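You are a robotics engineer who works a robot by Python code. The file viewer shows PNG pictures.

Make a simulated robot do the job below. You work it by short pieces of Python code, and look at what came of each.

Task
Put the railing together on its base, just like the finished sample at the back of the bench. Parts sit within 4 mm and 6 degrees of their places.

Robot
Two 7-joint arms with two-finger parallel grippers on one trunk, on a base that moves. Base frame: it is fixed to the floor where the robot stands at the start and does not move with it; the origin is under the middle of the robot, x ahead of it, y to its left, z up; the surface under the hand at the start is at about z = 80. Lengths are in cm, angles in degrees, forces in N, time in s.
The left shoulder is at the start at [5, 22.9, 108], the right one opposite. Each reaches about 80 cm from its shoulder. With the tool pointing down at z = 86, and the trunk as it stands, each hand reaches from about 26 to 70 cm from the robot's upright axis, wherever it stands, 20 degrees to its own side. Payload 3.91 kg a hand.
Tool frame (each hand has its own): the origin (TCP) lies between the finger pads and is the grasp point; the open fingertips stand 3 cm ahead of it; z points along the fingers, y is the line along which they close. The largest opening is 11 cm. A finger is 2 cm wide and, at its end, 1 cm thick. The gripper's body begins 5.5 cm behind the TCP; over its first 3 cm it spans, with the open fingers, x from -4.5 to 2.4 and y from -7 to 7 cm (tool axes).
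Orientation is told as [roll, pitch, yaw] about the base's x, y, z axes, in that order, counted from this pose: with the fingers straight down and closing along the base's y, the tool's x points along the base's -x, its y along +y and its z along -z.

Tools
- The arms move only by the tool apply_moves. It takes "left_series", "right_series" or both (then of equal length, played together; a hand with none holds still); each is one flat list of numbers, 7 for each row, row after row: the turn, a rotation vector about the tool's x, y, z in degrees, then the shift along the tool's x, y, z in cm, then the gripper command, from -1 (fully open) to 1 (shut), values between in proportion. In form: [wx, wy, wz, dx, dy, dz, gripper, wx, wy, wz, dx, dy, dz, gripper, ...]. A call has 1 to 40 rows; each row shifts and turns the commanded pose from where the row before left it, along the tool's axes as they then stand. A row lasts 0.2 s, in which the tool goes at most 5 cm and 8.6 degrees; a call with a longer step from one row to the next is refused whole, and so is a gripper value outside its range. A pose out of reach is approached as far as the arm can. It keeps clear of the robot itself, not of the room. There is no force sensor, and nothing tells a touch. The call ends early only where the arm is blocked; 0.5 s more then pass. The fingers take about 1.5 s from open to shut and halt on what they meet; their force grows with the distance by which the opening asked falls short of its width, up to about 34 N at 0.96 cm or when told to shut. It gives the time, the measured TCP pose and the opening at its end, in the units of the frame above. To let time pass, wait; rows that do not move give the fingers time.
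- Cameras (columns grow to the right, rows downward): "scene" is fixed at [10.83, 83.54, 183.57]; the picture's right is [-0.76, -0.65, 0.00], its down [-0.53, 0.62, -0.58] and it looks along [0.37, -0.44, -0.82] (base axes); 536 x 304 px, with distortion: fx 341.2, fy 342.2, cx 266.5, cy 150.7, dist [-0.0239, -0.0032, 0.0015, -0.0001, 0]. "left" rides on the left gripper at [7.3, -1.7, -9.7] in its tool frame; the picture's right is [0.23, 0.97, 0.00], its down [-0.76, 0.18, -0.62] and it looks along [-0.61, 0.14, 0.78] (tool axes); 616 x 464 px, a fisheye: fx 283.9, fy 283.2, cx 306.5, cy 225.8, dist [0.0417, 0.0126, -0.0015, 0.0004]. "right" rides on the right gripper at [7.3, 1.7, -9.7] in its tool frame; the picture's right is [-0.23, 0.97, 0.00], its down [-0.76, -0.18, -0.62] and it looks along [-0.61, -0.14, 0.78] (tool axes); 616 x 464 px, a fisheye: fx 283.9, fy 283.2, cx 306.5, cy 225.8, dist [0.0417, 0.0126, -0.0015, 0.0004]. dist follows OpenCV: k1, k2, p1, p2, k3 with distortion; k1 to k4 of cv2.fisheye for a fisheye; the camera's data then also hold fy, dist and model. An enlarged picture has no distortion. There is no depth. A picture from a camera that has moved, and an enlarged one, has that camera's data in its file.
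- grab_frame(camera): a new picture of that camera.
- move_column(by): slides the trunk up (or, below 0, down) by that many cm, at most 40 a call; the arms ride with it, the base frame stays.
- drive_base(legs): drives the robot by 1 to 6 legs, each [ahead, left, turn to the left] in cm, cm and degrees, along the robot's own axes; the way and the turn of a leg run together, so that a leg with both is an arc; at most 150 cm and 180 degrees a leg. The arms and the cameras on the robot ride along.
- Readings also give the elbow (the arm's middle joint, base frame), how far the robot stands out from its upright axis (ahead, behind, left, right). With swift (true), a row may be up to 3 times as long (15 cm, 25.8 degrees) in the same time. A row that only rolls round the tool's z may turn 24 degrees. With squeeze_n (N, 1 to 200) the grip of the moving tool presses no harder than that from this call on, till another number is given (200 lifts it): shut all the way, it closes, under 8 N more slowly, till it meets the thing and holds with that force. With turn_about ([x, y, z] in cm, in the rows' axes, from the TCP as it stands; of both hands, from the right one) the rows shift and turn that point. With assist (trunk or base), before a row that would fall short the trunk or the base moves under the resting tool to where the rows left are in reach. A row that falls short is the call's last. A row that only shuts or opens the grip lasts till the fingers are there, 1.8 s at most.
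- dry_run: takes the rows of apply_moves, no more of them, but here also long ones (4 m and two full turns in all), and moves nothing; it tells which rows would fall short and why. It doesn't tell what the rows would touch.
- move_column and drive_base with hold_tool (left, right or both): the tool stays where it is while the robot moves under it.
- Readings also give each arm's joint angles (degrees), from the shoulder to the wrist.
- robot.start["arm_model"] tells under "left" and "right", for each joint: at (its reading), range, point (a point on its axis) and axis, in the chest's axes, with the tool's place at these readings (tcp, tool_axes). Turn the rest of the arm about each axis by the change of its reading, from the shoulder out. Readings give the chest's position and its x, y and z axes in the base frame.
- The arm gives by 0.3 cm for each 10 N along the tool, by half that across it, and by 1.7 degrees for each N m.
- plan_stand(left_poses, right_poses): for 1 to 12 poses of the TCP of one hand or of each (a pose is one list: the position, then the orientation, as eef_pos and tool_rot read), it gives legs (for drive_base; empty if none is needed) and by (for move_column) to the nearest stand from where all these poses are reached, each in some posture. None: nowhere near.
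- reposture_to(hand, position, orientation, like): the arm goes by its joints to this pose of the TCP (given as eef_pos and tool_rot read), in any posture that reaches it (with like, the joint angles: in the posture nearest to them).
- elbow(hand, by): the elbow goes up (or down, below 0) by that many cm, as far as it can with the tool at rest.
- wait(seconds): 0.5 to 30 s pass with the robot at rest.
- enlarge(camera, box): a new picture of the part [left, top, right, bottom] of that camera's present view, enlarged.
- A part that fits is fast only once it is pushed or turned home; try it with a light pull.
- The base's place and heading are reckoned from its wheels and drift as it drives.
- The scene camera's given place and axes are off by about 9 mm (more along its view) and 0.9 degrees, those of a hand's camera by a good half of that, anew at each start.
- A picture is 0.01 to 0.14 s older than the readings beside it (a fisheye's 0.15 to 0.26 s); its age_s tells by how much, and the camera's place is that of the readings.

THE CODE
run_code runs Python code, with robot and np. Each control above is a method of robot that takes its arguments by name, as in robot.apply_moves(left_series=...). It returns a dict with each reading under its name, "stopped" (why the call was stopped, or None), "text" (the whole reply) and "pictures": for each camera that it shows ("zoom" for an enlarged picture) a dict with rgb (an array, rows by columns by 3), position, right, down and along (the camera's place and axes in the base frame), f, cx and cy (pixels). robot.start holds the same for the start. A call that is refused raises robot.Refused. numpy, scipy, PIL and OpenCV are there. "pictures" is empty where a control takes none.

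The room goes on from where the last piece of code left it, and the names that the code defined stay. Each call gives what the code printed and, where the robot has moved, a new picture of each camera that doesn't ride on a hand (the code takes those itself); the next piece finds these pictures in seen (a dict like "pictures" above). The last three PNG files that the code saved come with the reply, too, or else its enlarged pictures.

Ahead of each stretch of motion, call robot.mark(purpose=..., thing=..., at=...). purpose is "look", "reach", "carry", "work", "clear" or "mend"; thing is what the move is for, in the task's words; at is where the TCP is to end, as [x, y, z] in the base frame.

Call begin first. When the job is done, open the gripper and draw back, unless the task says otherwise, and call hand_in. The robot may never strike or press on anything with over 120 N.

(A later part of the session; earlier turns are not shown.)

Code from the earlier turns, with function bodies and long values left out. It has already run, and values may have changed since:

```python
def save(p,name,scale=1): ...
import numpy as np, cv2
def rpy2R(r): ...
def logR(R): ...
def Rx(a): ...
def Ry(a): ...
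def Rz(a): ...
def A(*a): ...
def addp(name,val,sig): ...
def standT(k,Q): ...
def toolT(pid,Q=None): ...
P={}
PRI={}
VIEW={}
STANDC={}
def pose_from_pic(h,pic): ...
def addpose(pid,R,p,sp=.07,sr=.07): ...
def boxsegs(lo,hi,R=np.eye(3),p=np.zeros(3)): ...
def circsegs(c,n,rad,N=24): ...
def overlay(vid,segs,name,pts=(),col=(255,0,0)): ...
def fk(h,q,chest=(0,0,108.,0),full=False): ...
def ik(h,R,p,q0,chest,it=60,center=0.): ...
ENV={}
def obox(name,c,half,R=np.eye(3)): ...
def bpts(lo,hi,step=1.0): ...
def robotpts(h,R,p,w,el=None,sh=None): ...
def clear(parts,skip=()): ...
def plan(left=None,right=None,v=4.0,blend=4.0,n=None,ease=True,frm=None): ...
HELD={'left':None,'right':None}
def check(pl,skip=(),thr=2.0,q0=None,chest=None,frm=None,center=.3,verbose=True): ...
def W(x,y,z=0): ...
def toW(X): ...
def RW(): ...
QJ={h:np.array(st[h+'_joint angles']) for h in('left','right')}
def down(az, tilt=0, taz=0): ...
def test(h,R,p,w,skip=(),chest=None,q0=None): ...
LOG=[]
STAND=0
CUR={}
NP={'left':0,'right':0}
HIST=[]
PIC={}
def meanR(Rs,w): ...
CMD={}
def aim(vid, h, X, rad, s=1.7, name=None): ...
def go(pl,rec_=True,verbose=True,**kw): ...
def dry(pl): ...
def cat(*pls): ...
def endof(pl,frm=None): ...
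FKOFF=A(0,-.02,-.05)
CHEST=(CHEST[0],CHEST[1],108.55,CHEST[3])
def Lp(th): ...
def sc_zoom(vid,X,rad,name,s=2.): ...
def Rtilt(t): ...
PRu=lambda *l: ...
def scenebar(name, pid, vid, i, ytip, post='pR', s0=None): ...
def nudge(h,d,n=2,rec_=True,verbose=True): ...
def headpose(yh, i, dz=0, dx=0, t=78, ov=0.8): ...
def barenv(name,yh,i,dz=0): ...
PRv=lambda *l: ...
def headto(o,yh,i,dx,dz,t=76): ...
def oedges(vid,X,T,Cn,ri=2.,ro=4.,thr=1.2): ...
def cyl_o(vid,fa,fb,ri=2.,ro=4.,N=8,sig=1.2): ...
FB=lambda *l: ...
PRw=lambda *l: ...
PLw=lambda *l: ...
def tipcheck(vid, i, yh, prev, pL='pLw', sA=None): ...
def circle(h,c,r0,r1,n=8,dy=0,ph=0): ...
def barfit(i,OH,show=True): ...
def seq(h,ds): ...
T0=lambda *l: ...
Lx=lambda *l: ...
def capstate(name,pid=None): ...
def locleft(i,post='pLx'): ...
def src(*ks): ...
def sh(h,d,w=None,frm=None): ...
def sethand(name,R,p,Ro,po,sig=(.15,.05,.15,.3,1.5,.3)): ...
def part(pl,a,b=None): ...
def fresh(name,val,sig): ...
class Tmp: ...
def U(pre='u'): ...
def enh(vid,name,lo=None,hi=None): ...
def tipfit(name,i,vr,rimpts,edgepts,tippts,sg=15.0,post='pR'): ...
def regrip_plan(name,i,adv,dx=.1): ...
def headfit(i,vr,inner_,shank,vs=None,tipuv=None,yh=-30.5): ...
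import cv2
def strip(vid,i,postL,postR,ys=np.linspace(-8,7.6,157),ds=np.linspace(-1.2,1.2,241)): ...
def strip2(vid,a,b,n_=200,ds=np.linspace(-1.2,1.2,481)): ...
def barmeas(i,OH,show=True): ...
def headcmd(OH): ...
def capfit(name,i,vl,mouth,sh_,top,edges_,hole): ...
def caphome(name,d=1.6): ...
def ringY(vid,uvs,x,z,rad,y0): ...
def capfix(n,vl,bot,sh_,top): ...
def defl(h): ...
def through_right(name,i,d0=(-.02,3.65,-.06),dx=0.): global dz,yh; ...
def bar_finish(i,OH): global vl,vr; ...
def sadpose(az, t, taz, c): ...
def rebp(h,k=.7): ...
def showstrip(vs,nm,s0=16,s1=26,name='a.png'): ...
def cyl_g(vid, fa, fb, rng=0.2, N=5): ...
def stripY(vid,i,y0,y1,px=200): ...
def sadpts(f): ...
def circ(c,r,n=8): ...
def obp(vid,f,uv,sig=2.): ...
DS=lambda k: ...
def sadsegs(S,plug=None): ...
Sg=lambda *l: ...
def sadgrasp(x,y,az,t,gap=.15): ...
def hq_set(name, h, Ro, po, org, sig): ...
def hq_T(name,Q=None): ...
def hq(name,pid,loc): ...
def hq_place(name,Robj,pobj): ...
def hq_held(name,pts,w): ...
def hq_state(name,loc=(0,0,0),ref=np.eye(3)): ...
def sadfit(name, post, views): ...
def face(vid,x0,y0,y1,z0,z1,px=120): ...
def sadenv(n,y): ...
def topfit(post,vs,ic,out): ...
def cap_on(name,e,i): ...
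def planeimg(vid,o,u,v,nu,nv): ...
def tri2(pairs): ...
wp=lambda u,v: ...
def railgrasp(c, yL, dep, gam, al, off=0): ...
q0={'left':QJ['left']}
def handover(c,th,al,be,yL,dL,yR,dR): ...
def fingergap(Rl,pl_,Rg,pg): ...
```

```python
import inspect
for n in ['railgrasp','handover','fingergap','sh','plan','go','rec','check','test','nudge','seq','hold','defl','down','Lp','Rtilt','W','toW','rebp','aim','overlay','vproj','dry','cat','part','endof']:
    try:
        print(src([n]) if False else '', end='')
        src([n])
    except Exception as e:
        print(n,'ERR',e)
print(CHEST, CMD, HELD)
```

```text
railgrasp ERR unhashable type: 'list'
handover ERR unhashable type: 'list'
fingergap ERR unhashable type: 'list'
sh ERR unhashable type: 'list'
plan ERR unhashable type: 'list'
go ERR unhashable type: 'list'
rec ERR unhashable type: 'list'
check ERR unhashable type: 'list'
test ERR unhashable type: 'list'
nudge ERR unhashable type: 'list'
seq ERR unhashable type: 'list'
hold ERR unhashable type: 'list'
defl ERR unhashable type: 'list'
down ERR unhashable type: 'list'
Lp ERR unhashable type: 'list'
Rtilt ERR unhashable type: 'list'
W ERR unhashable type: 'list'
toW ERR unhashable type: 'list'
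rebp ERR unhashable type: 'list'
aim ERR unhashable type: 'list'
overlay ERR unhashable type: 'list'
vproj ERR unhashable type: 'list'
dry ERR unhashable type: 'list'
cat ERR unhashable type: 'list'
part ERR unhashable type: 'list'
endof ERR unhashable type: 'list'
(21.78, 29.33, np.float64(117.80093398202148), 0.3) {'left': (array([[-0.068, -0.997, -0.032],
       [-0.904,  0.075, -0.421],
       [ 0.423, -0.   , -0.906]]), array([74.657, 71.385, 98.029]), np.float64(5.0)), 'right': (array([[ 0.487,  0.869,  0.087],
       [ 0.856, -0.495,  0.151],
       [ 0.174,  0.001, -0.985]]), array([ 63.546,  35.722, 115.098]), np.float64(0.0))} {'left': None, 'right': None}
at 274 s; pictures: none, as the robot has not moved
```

```python
for k,e in ENV.items():
    try: print(k,np.round(toW(e[1]),1) if np.shape(e[1])==(3,) else np.round(toW(e[0]),1),[np.round(x,1).tolist() for x in e[2:]])
    except Exception as ex: print(k,e)
print(STAND,STANDC,[ (k,np.round(P[k],2)) for k in P if k.startswith(('stand','base','zt','rail','end','cam','mount','S'))])
print(CUR, QJ)
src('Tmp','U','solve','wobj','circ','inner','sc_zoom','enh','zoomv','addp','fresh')
```

```text
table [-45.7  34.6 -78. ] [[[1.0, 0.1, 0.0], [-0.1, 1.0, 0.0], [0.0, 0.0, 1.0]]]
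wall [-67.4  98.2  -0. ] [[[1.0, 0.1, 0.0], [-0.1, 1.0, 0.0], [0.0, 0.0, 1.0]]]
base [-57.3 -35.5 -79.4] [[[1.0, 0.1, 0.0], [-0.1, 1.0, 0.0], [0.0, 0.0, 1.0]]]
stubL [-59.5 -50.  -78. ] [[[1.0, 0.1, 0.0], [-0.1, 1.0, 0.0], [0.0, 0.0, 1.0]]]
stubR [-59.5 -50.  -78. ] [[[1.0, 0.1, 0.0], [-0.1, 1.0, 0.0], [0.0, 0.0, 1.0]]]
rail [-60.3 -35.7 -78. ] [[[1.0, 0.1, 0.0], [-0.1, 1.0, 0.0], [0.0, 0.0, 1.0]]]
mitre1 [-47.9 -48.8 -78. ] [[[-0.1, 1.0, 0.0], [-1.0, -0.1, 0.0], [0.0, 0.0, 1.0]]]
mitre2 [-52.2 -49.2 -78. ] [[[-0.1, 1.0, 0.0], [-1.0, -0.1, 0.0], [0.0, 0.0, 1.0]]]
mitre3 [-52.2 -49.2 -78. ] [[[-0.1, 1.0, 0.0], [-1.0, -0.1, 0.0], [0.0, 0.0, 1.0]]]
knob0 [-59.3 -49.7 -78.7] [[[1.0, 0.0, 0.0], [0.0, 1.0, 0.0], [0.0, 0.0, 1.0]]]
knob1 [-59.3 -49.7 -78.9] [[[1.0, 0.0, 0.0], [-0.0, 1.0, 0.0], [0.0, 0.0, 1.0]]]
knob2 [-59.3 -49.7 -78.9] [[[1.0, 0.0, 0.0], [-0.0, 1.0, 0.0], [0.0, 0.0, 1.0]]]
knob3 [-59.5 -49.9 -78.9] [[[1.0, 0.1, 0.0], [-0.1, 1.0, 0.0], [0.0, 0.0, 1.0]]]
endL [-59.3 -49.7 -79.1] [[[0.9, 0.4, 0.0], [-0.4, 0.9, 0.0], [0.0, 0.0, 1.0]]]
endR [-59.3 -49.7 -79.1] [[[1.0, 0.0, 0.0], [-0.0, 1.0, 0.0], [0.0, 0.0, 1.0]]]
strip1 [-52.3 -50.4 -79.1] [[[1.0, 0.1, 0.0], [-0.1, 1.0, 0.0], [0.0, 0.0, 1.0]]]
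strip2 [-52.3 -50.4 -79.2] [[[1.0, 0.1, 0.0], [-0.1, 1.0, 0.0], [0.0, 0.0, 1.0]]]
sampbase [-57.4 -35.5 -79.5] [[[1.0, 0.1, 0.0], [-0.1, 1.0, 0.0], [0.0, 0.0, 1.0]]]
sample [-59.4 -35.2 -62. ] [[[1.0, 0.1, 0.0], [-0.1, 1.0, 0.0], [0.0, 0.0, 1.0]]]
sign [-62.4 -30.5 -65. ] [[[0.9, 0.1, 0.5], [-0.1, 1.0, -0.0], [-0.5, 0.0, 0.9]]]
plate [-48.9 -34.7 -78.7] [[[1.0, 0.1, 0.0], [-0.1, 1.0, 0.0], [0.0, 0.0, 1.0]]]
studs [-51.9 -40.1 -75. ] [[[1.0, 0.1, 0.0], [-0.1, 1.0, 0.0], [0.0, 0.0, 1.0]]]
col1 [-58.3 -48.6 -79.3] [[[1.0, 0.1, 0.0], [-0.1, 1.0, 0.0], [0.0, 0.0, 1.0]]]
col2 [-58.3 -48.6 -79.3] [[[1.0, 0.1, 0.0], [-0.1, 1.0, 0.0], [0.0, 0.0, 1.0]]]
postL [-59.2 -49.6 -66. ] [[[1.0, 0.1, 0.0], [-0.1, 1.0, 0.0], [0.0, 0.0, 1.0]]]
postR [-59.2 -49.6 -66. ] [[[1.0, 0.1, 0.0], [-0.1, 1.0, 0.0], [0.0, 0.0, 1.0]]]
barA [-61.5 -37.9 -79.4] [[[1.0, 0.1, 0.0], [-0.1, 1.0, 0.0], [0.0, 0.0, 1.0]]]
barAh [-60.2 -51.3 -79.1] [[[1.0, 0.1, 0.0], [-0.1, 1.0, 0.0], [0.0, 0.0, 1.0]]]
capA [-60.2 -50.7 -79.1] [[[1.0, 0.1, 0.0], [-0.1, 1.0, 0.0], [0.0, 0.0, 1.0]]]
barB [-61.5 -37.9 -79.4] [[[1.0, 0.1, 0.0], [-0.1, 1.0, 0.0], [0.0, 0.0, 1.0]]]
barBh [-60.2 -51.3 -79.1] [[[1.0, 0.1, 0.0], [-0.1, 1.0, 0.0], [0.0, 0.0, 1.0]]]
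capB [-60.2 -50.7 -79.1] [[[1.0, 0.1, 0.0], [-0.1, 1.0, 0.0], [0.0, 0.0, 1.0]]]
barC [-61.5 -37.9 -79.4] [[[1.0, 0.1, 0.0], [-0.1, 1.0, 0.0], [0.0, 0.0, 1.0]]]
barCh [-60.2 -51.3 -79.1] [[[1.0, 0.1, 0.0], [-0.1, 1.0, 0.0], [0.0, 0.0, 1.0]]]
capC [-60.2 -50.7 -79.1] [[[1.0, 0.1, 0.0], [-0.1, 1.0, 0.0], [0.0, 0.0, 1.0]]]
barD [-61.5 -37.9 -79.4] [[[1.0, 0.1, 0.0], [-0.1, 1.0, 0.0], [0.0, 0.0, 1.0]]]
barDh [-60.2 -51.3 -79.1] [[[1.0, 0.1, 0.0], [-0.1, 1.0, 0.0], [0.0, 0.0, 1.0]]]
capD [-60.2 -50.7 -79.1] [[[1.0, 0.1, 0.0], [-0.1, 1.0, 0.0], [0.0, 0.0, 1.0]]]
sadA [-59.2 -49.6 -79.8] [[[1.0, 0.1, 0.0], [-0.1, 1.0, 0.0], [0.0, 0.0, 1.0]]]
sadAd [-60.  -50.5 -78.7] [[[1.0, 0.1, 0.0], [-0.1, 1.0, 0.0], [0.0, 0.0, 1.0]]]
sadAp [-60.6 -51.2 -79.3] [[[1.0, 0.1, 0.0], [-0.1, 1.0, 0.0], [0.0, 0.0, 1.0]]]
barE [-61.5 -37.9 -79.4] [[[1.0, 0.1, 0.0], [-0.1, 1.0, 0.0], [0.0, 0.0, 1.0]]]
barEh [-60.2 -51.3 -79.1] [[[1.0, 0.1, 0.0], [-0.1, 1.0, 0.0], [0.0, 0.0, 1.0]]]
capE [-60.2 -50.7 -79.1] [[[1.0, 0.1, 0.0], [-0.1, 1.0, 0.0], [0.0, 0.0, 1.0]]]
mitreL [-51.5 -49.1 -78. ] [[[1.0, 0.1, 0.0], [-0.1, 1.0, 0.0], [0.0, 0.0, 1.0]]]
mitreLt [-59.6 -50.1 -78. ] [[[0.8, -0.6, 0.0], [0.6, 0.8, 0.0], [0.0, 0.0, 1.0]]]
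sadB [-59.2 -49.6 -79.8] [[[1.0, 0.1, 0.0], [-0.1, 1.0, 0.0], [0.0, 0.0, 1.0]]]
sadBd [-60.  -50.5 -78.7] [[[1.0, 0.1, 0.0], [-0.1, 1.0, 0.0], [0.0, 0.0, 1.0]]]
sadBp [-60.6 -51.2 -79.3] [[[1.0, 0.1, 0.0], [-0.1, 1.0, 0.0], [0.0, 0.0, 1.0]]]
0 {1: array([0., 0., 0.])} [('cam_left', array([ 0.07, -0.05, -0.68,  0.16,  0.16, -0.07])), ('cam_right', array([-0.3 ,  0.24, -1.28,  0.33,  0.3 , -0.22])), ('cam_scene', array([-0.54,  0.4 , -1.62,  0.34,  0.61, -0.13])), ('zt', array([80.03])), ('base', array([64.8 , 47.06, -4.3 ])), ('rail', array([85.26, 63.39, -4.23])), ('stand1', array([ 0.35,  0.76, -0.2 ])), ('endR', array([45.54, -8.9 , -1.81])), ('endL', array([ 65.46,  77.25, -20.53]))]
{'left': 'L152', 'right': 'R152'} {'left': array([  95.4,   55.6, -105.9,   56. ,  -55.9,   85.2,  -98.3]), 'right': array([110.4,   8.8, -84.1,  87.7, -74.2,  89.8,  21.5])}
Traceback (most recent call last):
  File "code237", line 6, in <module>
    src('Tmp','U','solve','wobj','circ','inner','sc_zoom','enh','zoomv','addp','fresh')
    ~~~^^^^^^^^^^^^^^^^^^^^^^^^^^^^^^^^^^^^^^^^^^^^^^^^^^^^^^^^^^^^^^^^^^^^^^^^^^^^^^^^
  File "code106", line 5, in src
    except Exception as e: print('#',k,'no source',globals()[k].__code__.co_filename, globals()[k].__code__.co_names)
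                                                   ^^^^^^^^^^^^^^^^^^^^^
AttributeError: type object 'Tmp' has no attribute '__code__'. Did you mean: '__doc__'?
at 274 s; pictures: none, as the robot has not moved
```

```python
for k,e in ENV.items():
    if not k.startswith(('bar','cap')) or k in('barE','capE','barEh'): print(k,np.round(toW(e[0]),1),np.round(e[1],1))
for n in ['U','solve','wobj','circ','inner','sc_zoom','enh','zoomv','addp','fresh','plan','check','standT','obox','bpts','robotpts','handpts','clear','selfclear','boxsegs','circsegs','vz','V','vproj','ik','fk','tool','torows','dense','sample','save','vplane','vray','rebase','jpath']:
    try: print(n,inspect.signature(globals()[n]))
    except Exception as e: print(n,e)
import dis
dis.dis(standT)
print(robot.grab_frame(camera='scene')['text'])
```

```text
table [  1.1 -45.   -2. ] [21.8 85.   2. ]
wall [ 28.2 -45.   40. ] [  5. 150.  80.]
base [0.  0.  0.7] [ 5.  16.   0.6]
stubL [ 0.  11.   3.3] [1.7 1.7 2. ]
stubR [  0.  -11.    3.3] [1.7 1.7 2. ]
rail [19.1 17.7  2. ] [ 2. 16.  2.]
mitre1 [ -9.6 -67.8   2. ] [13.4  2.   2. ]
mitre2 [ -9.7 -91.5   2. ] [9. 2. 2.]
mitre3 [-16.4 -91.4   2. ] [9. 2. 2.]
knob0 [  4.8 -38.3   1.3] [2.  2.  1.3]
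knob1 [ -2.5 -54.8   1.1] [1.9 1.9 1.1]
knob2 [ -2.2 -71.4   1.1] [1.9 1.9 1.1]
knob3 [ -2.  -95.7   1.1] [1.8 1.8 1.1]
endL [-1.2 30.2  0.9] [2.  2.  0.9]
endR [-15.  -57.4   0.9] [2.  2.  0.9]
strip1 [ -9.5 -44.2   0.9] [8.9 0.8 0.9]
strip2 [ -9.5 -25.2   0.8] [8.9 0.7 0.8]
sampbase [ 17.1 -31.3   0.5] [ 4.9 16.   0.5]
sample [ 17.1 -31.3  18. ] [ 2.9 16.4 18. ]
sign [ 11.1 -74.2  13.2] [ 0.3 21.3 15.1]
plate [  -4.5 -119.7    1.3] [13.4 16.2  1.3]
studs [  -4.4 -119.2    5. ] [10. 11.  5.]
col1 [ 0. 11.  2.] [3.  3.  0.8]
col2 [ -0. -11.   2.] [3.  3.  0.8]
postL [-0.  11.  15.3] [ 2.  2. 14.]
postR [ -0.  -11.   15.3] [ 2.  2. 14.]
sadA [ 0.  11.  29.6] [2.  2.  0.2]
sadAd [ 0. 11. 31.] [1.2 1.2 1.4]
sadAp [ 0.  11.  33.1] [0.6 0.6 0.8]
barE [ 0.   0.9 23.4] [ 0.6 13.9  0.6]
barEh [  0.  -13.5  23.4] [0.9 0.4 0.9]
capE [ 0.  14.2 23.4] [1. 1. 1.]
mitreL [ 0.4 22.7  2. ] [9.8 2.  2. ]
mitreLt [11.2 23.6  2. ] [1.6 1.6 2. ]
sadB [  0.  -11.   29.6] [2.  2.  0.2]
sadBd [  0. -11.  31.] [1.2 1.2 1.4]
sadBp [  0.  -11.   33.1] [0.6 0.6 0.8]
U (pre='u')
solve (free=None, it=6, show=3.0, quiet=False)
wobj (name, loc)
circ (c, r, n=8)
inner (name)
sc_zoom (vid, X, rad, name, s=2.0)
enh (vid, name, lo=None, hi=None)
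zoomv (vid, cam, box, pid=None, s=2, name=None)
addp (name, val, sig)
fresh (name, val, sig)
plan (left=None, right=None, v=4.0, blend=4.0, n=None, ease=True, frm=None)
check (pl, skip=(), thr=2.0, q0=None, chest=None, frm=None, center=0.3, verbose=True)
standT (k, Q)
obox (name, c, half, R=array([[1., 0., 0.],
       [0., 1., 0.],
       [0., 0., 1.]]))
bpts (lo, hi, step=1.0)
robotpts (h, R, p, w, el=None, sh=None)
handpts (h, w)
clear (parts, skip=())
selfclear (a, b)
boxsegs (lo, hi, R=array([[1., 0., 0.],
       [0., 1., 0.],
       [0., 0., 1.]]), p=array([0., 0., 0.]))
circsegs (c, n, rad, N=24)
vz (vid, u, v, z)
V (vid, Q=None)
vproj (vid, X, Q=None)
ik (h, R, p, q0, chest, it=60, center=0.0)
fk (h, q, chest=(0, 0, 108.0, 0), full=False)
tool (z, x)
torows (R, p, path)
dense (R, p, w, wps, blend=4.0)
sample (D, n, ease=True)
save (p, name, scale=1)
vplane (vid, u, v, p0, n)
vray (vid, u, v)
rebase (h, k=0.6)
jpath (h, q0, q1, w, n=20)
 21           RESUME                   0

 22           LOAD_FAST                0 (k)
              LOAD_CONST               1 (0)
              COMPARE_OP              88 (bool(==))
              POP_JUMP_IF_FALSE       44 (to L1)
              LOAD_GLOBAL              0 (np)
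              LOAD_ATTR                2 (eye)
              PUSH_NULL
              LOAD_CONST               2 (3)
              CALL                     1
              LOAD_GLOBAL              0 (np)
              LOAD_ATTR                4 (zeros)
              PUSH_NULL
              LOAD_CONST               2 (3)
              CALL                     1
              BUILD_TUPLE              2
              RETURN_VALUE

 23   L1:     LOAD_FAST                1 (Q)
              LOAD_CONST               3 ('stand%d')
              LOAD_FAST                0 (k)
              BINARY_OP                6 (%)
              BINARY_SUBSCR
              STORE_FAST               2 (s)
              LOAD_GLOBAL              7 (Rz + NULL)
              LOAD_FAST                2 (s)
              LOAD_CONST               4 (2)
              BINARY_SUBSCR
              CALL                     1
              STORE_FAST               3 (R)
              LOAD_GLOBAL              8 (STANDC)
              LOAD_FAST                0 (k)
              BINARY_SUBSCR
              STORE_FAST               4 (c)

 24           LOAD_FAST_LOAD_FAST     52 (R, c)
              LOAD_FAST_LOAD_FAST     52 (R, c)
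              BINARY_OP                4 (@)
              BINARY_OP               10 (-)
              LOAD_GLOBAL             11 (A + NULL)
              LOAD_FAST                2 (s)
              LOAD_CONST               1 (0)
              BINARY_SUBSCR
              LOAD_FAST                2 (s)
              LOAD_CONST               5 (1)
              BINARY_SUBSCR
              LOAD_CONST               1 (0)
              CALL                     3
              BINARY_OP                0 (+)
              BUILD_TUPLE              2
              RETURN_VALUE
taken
at 274 s; pictures: none, as the robot has not moved
```

```python
print(LOG[0]['text']);print(LOG[-1]['text'])
pl=cat(seq('right',[(0,0,.3),(0,0,.55)]))
f=endof(pl);R,p,w=f['right']
pl=cat(pl,{'right':[(R,p,3.0)]})
f=endof(pl)
pl2=plan(right=[sh('right',(0,0,4.5),3.0,f),(Rtilt(30),W(-3,-14.5,44),5.4)],v=3.5,frm=f)
print(len(pl2['right']))
check(cat(pl,pl2),skip=('sadBp',),thr=2.0)
dry(cat(pl,pl2))
```

```text
time: 2.3
left_eef_pos: [37.87, 48.63, 112.96]
left_tool_rot: [-0.1, 0.0, 0.4]
left_gripper_width: 11.0
left_joint angles: [16.8, 119.8, 19.9, 121.9, -44.4, 102.6, -141.9]
left_elbow: [13.82, 65.41, 123.86]
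right_eef_pos: [53.49, 20.82, 111.62]
right_tool_rot: [-0.1, -0.1, 0.3]
right_gripper_width: 11.0
right_joint angles: [110.0, 2.1, -73.3, 74.7, -74.1, 111.2, -101.4]
right_elbow: [46.17, -6.19, 119.16]
trunk travel left (down, up): [-30.0, 20.3]
robot x, y, heading: [12.32, 15.72, 0.1]
stands out: [45.9, 29.5, 56.9, 29.5]
chest position: [12.28, 15.82, 108.08]
chest axes: [[1.0, 0.0065, -0.0001], [-0.0065, 1.0, -0.0001], [0.0001, 0.0001, 1.0]]
time: 273.8
left_eef_pos: [74.62, 71.44, 98.03]
left_tool_rot: [-0.1, 25.2, 85.4]
left_gripper_width: 5.0
left_joint angles: [95.4, 55.6, -105.9, 56.0, -55.9, 85.2, -98.3]
left_elbow: [45.46, 76.99, 119.1]
right_eef_pos: [63.72, 35.54, 115.56]
right_tool_rot: [0.5, 10.4, -119.8]
right_gripper_width: 0.88
right_joint angles: [110.4, 8.8, -84.1, 87.7, -74.2, 89.8, 21.5]
right_elbow: [56.25, 3.73, 128.88]
right joints allow a turn about the tool's z of: [190.0, -190.0]
trunk travel left (down, up): [-39.8, 10.5]
robot x, y, heading: [21.86, 29.19, 0.4]
stands out: [59.2, 29.5, 54.4, 31.3]
chest position: [21.81, 29.28, 117.71]
chest axes: [[1.0, 0.0052, 0.0005], [-0.0052, 1.0, 0.0003], [-0.0005, -0.0003, 1.0]]
9
rows 12 ikerr {'right': 0.0} self 26.8 ('upper', 'body', 0)
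  near: ['r sadBd-finger -0.2@0']
  right q end [113.0, 24.0, -76.0, 97.0, -62.0, 79.0, -5.0] margin [53.0, 31.0, 60.0, 47.0, 91.0, 25.0, 151.0] elbow [54.0, -4.0, 130.0]
dry: every row is in reach
at 274 s; pictures: scene
```

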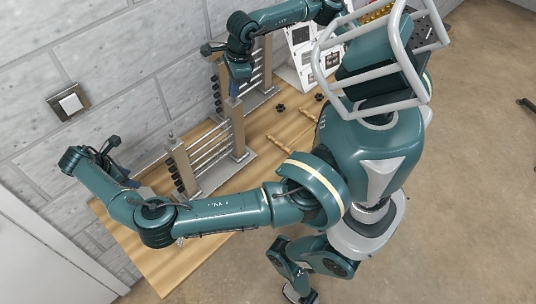

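```python
robot.mark(purpose='clear',thing='right saddle',at=W(-3,-14.5,44).tolist())
res=go(cat(pl,pl2))
sc_zoom(U('s'),[W(0,11,32),W(0,-11,32)],14,'s.png')
```

```text
L153 W [ 8.05 24.96 18.01] w 5.0 -cmd [ 0.04 -0.04  0.01] [-0.14 -0.06 -0.25] fk- [ 0.01 -0.09  0.  ] q [95, 56, -106, 56, -56, 85, -98] el [45, 77, 119]
R153 W [ -3.13 -14.43  44.08] w 5.42 -cmd [-0.13  0.08  0.08] [ 0.08 -0.44 -0.42] fk- [ 0.03  0.01 -0.02] q [107, 22, -68, 97, -68, 85, -2] el [55, -3, 127]
t 277.3 trunk 117.76 stopped None
at 277 s; pictures: scene, s.png
```

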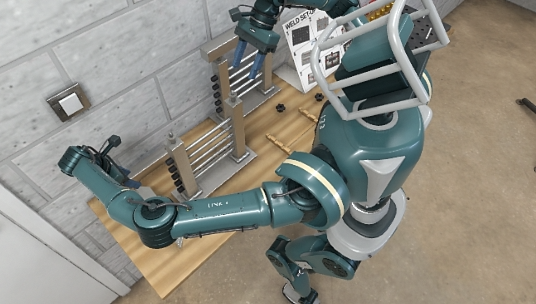

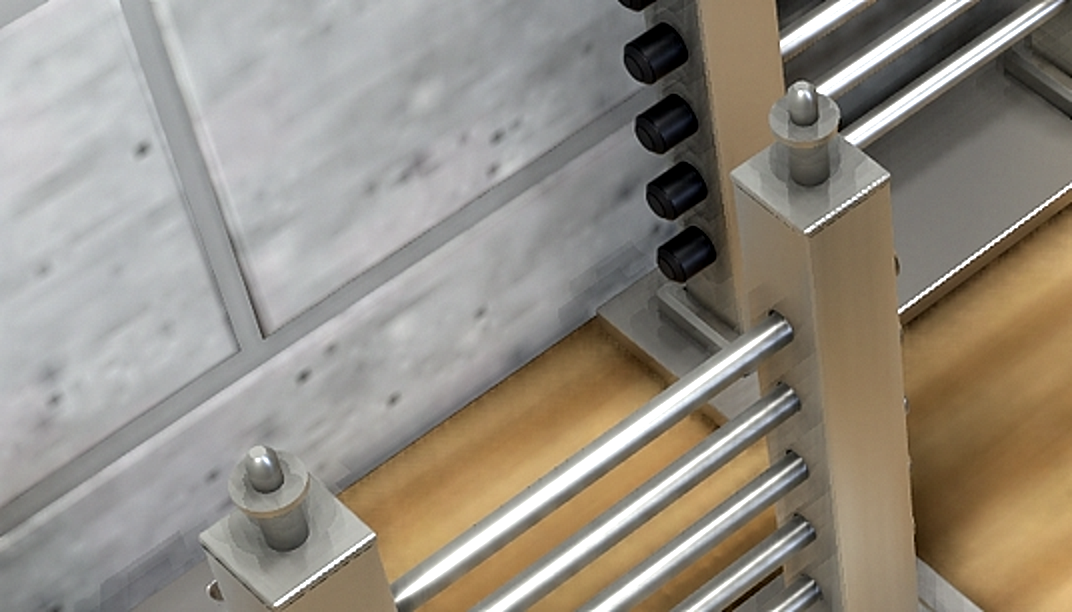

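```python
CH2=(CHEST[0]+0.95,CHEST[1]+12.4,CHEST[2],CHEST[3]);print(toW(A(CH2[0],CH2[1],80)))
q={h:QJ[h].copy() for h in QJ}
for t in np.linspace(0,1,5):
    ch=tuple(A(*CHEST)*(1-t)+A(*CH2)*t) if False else tuple(np.array(CHEST)*(1-t)+np.array(CH2)*t)
    for h in q:
        R,p,w=CMD[h];q[h],e=ik(h,R,p,q[h],ch,center=.1);pts=fk(h,q[h],ch,True)[2];cl=clear(robotpts(h,R,p,w,pts[3],pts[1]))
        print(h,round(e,2),np.round(q[h]).tolist(),np.round(toW(pts[3])),sorted((round(float(d),1),k) for k,d in cl.items())[:2])
save(PIC['left'],'l.png',1.6);save(PIC['right'],'r.png',1.6)
```

```text
[-41.556  -8.468  -0.029]
left 0.0 [91.0, 56.0, -98.0, 56.0, -60.0, 87.0, -97.0] [-22.  28.  38.] [(8.5, ('capC', 'finger')), (8.6, ('wall', 'body'))]
right 0.0 [111.0, 23.0, -73.0, 97.0, -64.0, 82.0, -4.0] [ -7. -51.  49.] [(7.4, ('sadBp', 'finger')), (8.7, ('sadBd', 'finger'))]
left 0.0 [89.0, 57.0, -94.0, 63.0, -63.0, 85.0, -91.0] [-22.  32.  37.] [(8.5, ('capC', 'finger')), (8.6, ('wall', 'body'))]
right 0.0 [113.0, 29.0, -75.0, 100.0, -61.0, 81.0, -6.0] [ -8. -51.  49.] [(7.4, ('sadBp', 'finger')), (8.7, ('sadBd', 'finger'))]
left 0.0 [88.0, 57.0, -92.0, 69.0, -65.0, 84.0, -85.0] [-22.  35.  37.] [(8.5, ('capC', 'finger')), (8.6, ('wall', 'body'))]
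right 0.0 [114.0, 34.0, -76.0, 103.0, -58.0, 81.0, -9.0] [ -9. -51.  49.] [(7.4, ('sadBp', 'finger')), (8.7, ('sadBd', 'finger'))]
left 0.0 [87.0, 56.0, -90.0, 74.0, -66.0, 82.0, -79.0] [-22.  38.  37.] [(8.5, ('capC', 'finger')), (8.6, ('wall', 'body'))]
right 0.0 [115.0, 40.0, -77.0, 105.0, -56.0, 82.0, -12.0] [-11. -51.  49.] [(7.4, ('sadBp', 'finger')), (8.7, ('sadBd', 'finger'))]
left 0.0 [86.0, 55.0, -89.0, 78.0, -68.0, 80.0, -74.0] [-21.  41.  36.] [(8.5, ('capC', 'finger')), (8.6, ('wall', 'body'))]
right 0.0 [115.0, 45.0, -78.0, 107.0, -54.0, 84.0, -15.0] [-12. -50.  48.] [(7.4, ('sadBp', 'finger')), (8.7, ('sadBd', 'finger'))]
at 277 s; pictures: l.png, r.png
```

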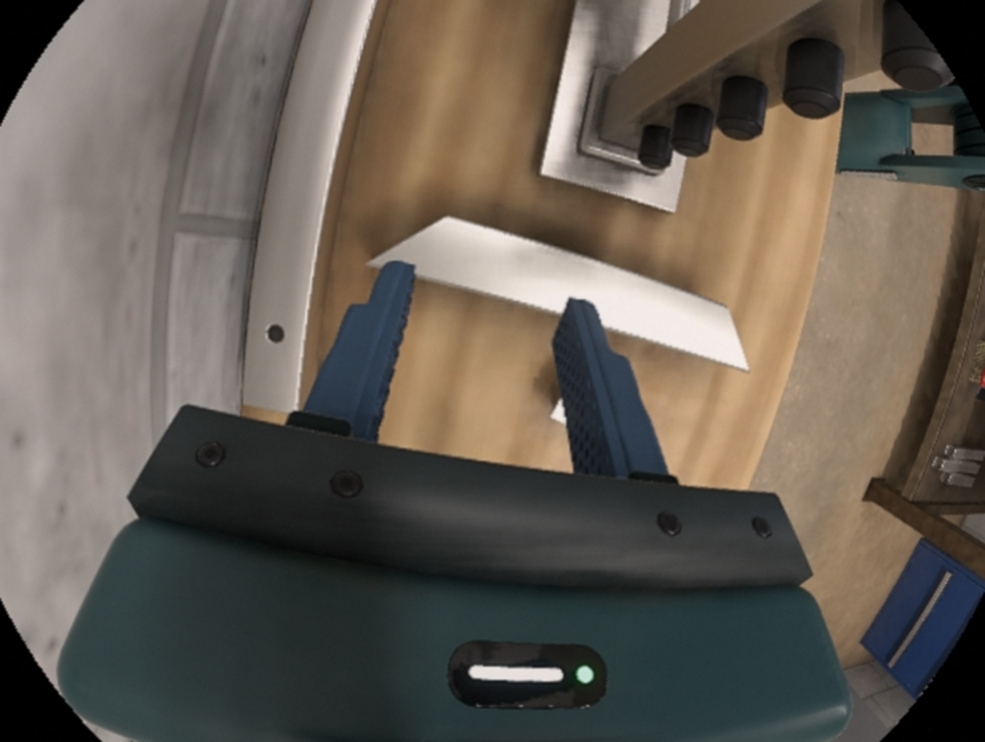

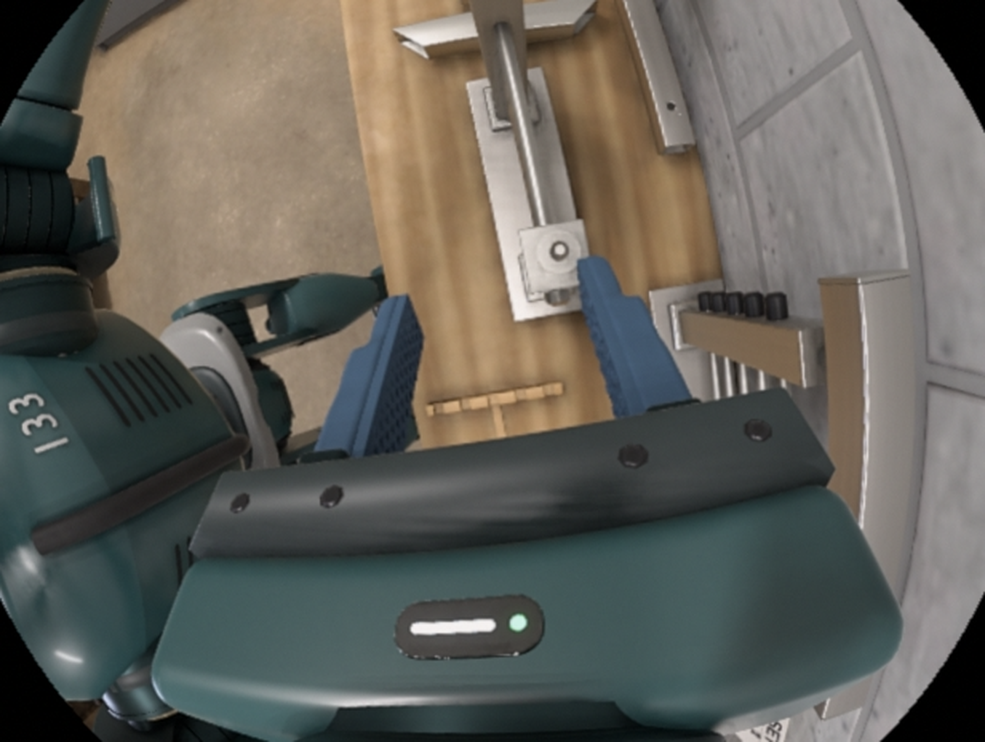

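```python
REFP={h:CUR[h] for h in CUR}
refs={}
for h,X in (('left',[W(-6,10,1.3),W(8,26,1.3),W(-6,26,1.3),W(8,10,1.3)]),('right',[W(-8,-18,1.3),W(8,18,1.3),W(-8,18,1.3),W(8,-18,1.3)])):
    refs[h]=(U('r'),X);aim(refs[h][0],h,X,10,1.5,h[0]+'0.png')
robot.mark(purpose='reach',thing='handrail',at=CMD['left'][1].tolist())
res=robot.drive_base(legs=[[1.02,12.4,0]],hold_tool='both');print(res['text'])
resD=res
```

```text
time: 280.7
left_eef_pos: [74.67, 71.61, 98.13]
left_tool_rot: [-0.1, 25.3, 85.4]
left_gripper_width: 5.0
left_joint angles: [97.3, 54.0, -106.2, 77.7, -58.7, 74.2, -77.7]
left_elbow: [46.83, 88.99, 119.74]
right_eef_pos: [60.62, 33.17, 124.12]
right_tool_rot: [0.6, 30.0, -94.5]
right_gripper_width: 5.42
right_joint angles: [103.9, 42.3, -62.6, 107.3, -61.3, 91.0, -9.5]
right_elbow: [50.91, -0.06, 124.41]
trunk travel left (down, up): [-39.8, 10.5]
robot x, y, heading: [22.47, 42.08, 0.3]
stands out: [58.3, 29.5, 53.3, 49.5]
chest position: [22.84, 42.05, 117.84]
chest axes: [[1.0, 0.0057, -0.0001], [-0.0057, 1.0, -0.0002], [0.0001, 0.0002, 1.0]]
at 281 s; pictures: scene, l0.png, r0.png
```

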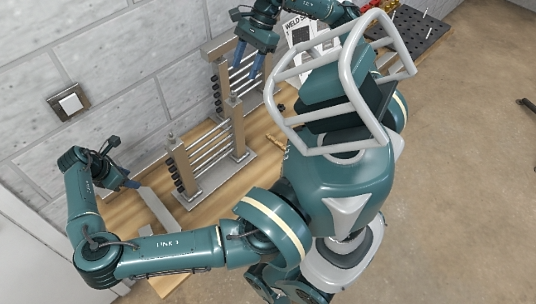

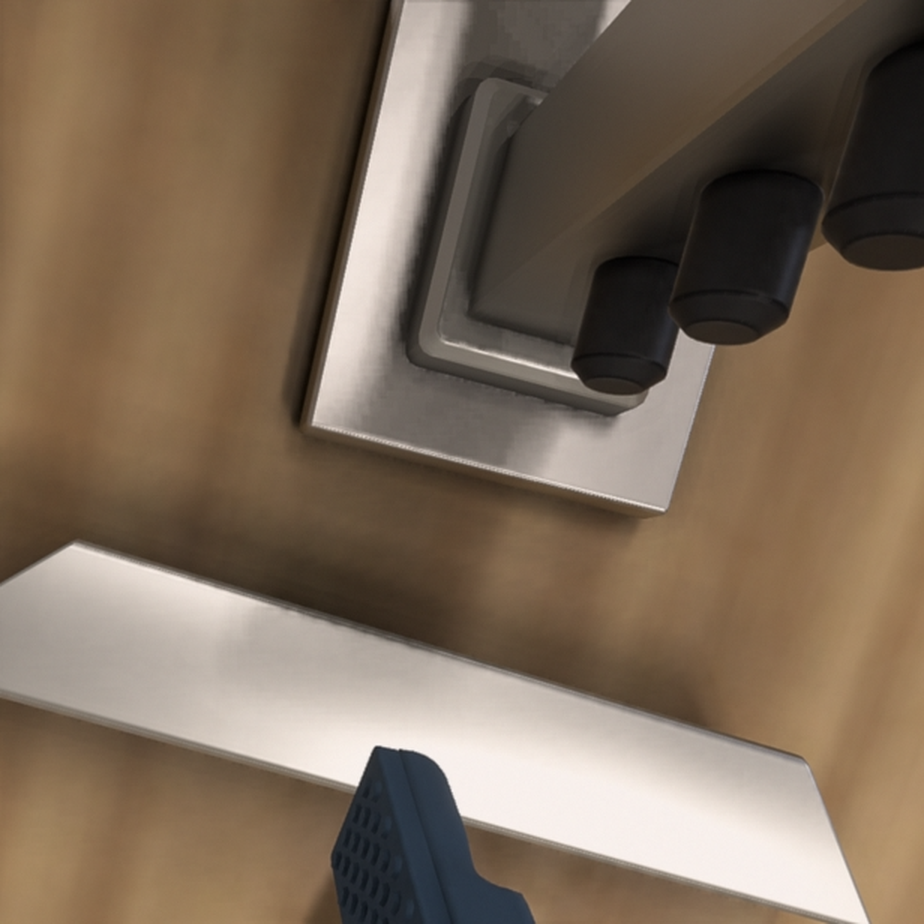

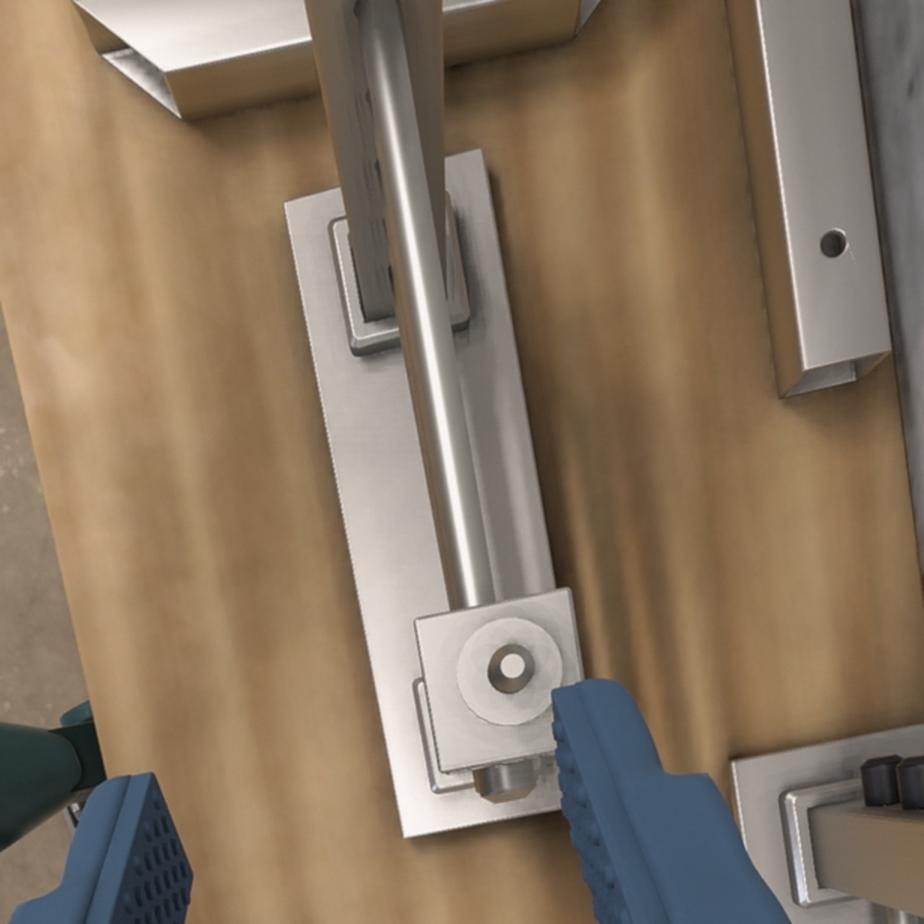

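```python
STAND=2;STANDC[2]=A(65,47,0);addp('stand2',[0,0,0],A(.5,.5,.4))
CHESTR=(22.80,42.08,117.8,0.3)
def chestmap():
    global CHEST
    Rs_,ts_=standT(2,P);x=Rs_@A(*CHESTR[:3])+ts_;CHEST=(x[0],x[1],CHESTR[2],CHESTR[3]+P['stand2'][2])
def rec(res,hands=('left','right'),verbose=True):
    global CHESTR
    LOG.append(res);D={}
    for h in hands:
        QJ[h]=np.array(res[h+'_joint angles'])
        g=robot.grab_frame(camera=h)['pictures'][h];PIC[h]=g
        D[h]=(g,*pose_from_pic(h,g),rpy2R(res[h+'_tool_rot']),A(*res[h+'_eef_pos']),*fk(h,QJ[h],(CHESTR[0],CHESTR[1],0,CHESTR[3])))
    tz=np.mean([res['chest position'][2]]+[x[2]-d[6][2]-FKOFF[2] for d in D.values() for x in(d[2],d[4])])
    CHESTR=(CHESTR[0],CHESTR[1],tz,CHESTR[3]);chestmap()
    for h in hands:
        g,Rp,pp_,Rr,pr,Rf,pf=D[h];pf=pf+FKOFF+A(0,0,tz)
        R=meanR([Rp,Rr,Rf],[1,1,1]);p=(pp_+pr+1.5*pf)/3.5
        NP[h]+=1;pid=h[0].upper()+str(NP[h]);addpose(pid,R,p,.045,.05);CUR[h]=pid
        VIEW[pid]=dict(cam=h,pid=pid,pic=g,s=1)
        HIST.append(dict(h=h,pid=pid,Rp=Rp,pp=pp_,Rr=Rr,pr=pr,Rf=Rf,pf=pf,cmd=CMD.get(h),q=QJ[h].copy(),chest=CHESTR,cread=res['chest position'],w=res[h+'_gripper_width']))
        if verbose:
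            c=CMD[h];Rm_,pm_=toolT(pid)
            print(pid,'W',np.round(toW(pm_),2),'w',res[h+'_gripper_width'],'-cmd(W)',np.round((pm_-c[1])@RW(),2),np.round(logR(Rm_@c[0].T)@RW(),2),'fk-',np.round(pf-p,2),'q',np.round(QJ[h]).astype(int).tolist(),'el',np.round(toW(res[h+'_elbow'])).astype(int).tolist())
    if verbose: print('t',res['time'],'trunk',round(tz,2),'stopped',res['stopped'])
rec(resD)
aft={}
for h in refs:
    aft[h]=U('r');aim(aft[h],h,refs[h][1],10,1.5,h[0]+'1.png')
def shiftW(v0,v1,c,half,z,px=40):
    n=int(2*half*px);o=W(c[0]-half,c[1]-half,z);ims=[cv2.cvtColor(planeimg(v,o,RW()[:,0]/px,RW()[:,1]/px,n,n),cv2.COLOR_RGB2GRAY).astype(np.float32) for v in (v0,v1)]
    ims=[cv2.GaussianBlur(i,(0,0),2)-cv2.GaussianBlur(i,(0,0),12) for i in ims];m=int(.9*px)
    r=cv2.matchTemplate(ims[1],ims[0][m:-m,m:-m],cv2.TM_CCOEFF_NORMED);j,i=np.unravel_index(r.argmax(),r.shape)
    return np.round(A(i-m,j-m)/px,3),round(float(r.max()),2)
for h,c,z in (('left',(5,16),1.3),('left',(-5,16),1.3),('left',(-9.4,20.7),4),('left',(9.5,20.7),4),('right',(-5,16),1.3),('right',(5,16),1.3),('right',(-5,-16),1.3),('right',(19.1,6.7),4),('right',(-1.5,-9.5),29.8)):
    print(h,c,shiftW(refs[h][0],aft[h],c,2.0,z))
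```

```text
L154 W [ 8.07 25.24 18.05] w 5.0 -cmd(W) [0.07 0.24 0.05] [-0.16 -0.1  -0.22] fk- [ 0.09 -0.02  0.01] q [97, 54, -106, 78, -59, 74, -78] el [-21, 40, 40]
R154 W [ -3.13 -14.18  44.1 ] w 5.42 -cmd(W) [-0.13  0.32  0.1 ] [ 0.01 -0.47 -0.46] fk- [ 0.07  0.05 -0.03] q [104, 42, -63, 107, -61, 91, -10] el [-10, -48, 44]
t 280.7 trunk 117.9 stopped None
left (5, 16) (array([0.1  , 0.175]), 0.99)
left (-5, 16) (array([0.1  , 0.175]), 0.99)
left (-9.4, 20.7) (array([0.1  , 0.175]), 0.98)
left (9.5, 20.7) (array([0.1 , 0.15]), 1.0)
right (-5, 16) (array([-0.1,  0.1]), 0.99)
right (5, 16) (array([-0.1  ,  0.125]), 0.98)
right (-5, -16) (array([0.075, 0.1  ]), 1.0)
right (19.1, 6.7) (array([-0.075,  0.25 ]), 1.0)
right (-1.5, -9.5) (array([0.025, 0.2  ]), 0.99)
at 281 s; pictures: l1.png, r1.png
```

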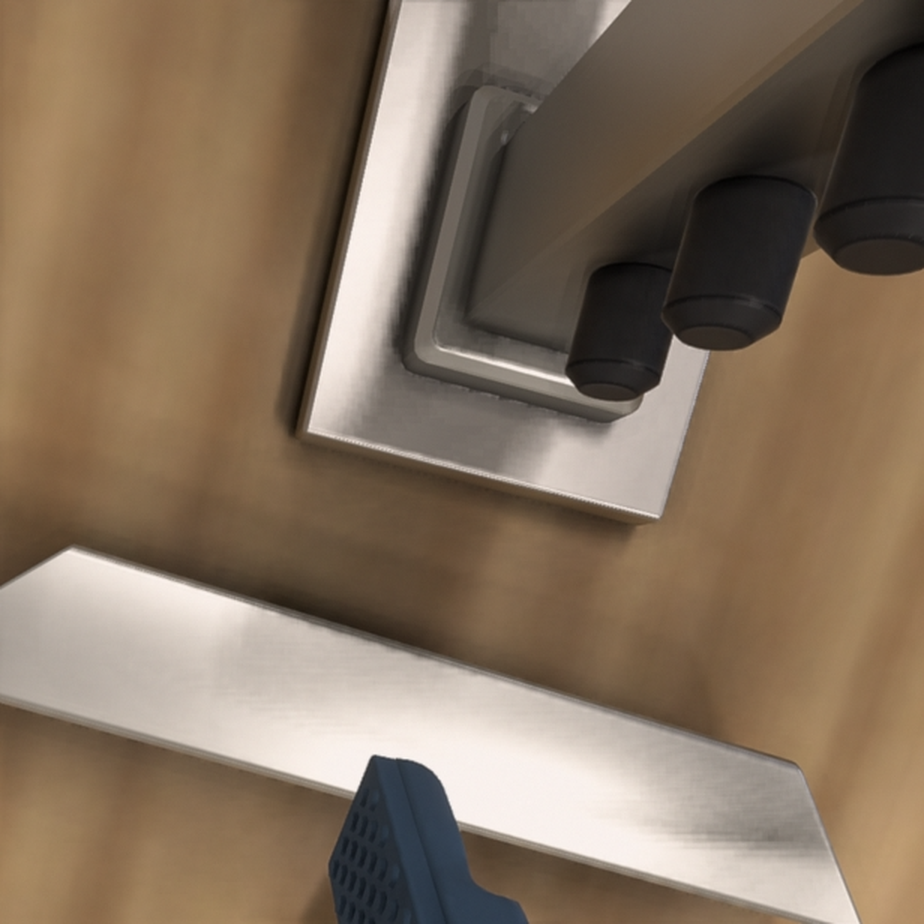

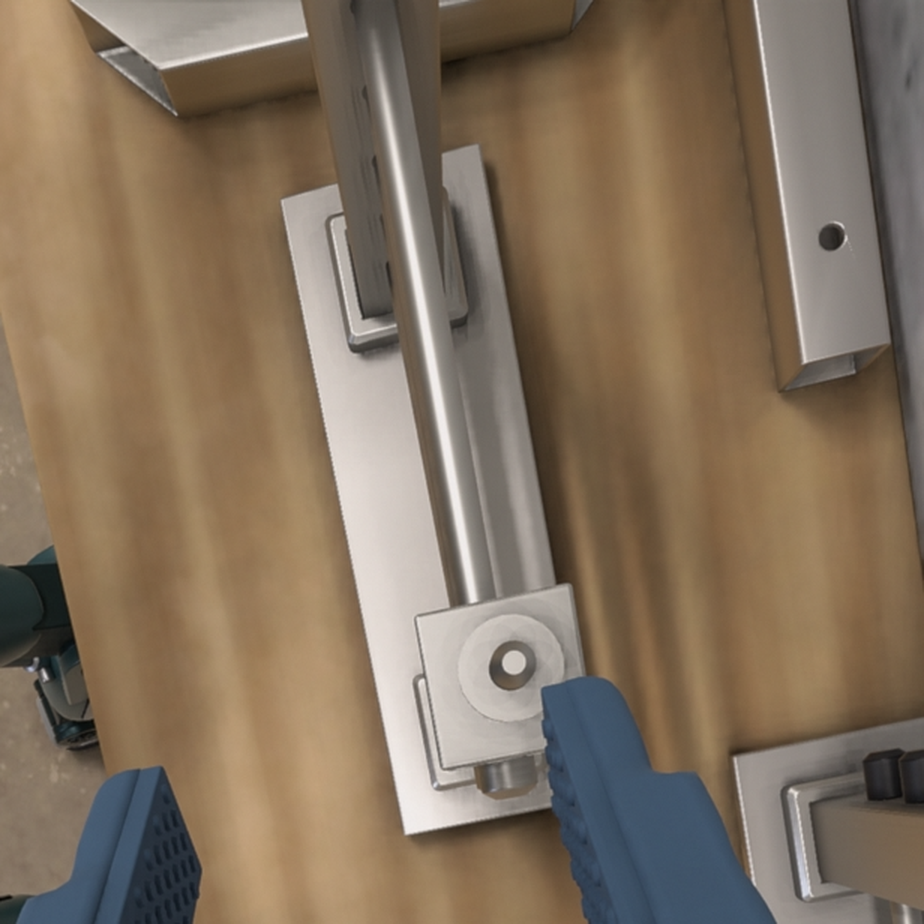

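```python
P['stand2']=A(*(RW()@A(-.05,-.18,0))[:2],0.);PRI['stand2']=(P['stand2'].copy(),)+tuple(PRI['stand2'][1:]) if isinstance(PRI['stand2'],tuple) else PRI['stand2']
print(PRI['stand2'])
CHESTR=(22.75,42.06,CHESTR[2],0.3);chestmap();print(CHEST,toW(A(*CHEST[:3])))
for h in CMD: print(h,np.round(defl(h),2))
Rg,pg=railgrasp(19.12,1.9,.2,22,10,.1);ph=pg-Rg[:,2]*3.2
print(toW(pg),toW(ph))
pl=plan(left=[(Rg,ph-Rg[:,2]*5,5.4),(Rg,ph,5.4)],v=3.5,blend=3)
print(len(pl['left']));check(pl,thr=2.5);dry(pl)
f=endof(pl);pl2=plan(left=[(Rg,pg,5.4)],v=1.5,frm=f);check(cat(pl,pl2),thr=2.5)
```

```text
(array([-0.063, -0.176,  0.   ]), array([0.5, 0.5, 0.4]))
(np.float64(22.686634712148606), np.float64(41.88425916725044), np.float64(117.89703240757258), np.float64(0.3)) [-41.61   -8.317  37.868]
left [0.02 0.06 0.05]
right [-0.18  0.14  0.1 ]
[18.181 20.141  4.591] [17.    20.697  7.513]
8
rows 8 ikerr {'left': 0.0} self 33.1 ('cam', 'finger', 4)
  near: ['l rail-finger 1.5@7', 'l wall-finger 1.6@7', 'l mitreLt-finger 1.6@7', 'l wall-body 1.9@7']
  left q end [82.0, 42.0, -102.0, 75.0, -93.0, 48.0, -62.0] margin [74.0, 65.0, 42.0, 61.0, 71.0, 43.0, 96.0] elbow [52.0, 84.0, 114.0]
dry: every row is in reach
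rows 11 ikerr {'left': 0.0} self 33.1 ('cam', 'finger', 4)
  near: ['l rail-finger 0.2@10', 'l table-finger 0.3@10', 'l wall-finger 0.4@10', 'l wall-body 0.7@10', 'l mitreLt-finger 1.0@10']
  left q end [77.0, 38.0, -99.0, 68.0, -94.0, 47.0, -65.0] margin [74.0, 61.0, 42.0, 61.0, 70.0, 43.0, 96.0] elbow [52.0, 82.0, 112.0]
at 281 s; pictures: scene
```

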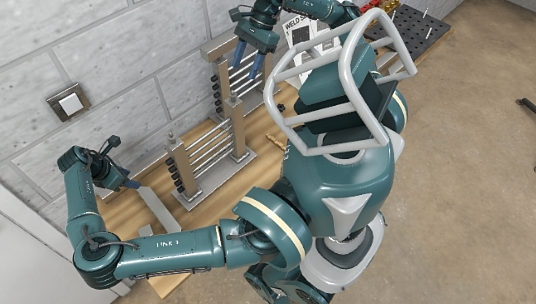

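```python
robot.mark(purpose='reach',thing='handrail',at=pg.tolist())
res=go(pl)
save(PIC['left'],'l.png',1.6)
vA=U('r');aim(vA,'left',[W(13,8,4),W(25,8,4),W(13,25,4),W(25,25,4)],5,1.5,'a.png')
def railsegs(Ro,po):
    return boxsegs(A(-2,-16,-2),A(2,16,2),Ro,po)+circsegs(po+Ro@A(0,11,2),Ro[:,2],.6)+circsegs(po+Ro@A(0,-11,2),Ro[:,2],.6)
Rr0=Rz(P['rail'][2]);pr0=A(P['rail'][0],P['rail'][1],P['zt'][0]+2);print(toW(pr0))
overlay(vA,railsegs(Rr0,pr0)+[(W(22.85,0,0),W(22.85,35,0)),(W(23.15,0,0),W(23.15,35,0))],'b.png',pts=[W(14.15,23.7,4)])
```

```text
L155 W [17.   20.81  7.61] w 5.3 -cmd(W) [0.   0.11 0.09] [-0.21  0.2  -0.05] fk- [0.07 0.01 0.05] q [88, 40, -112, 74, -86, 43, -63] el [-15, 36, 37]
R155 W [ -3.2  -14.38  44.06] w 5.42 -cmd(W) [-0.2   0.12  0.06] [ 0.02 -0.41 -0.46] fk- [ 0.04  0.03 -0.06] q [103, 43, -63, 108, -62, 91, -10] el [-10, -48, 45]
t 282.8 trunk 118.3 stopped None
[19.176 17.823  2.   ]
at 283 s; pictures: scene, l.png, a.png, b.png
```

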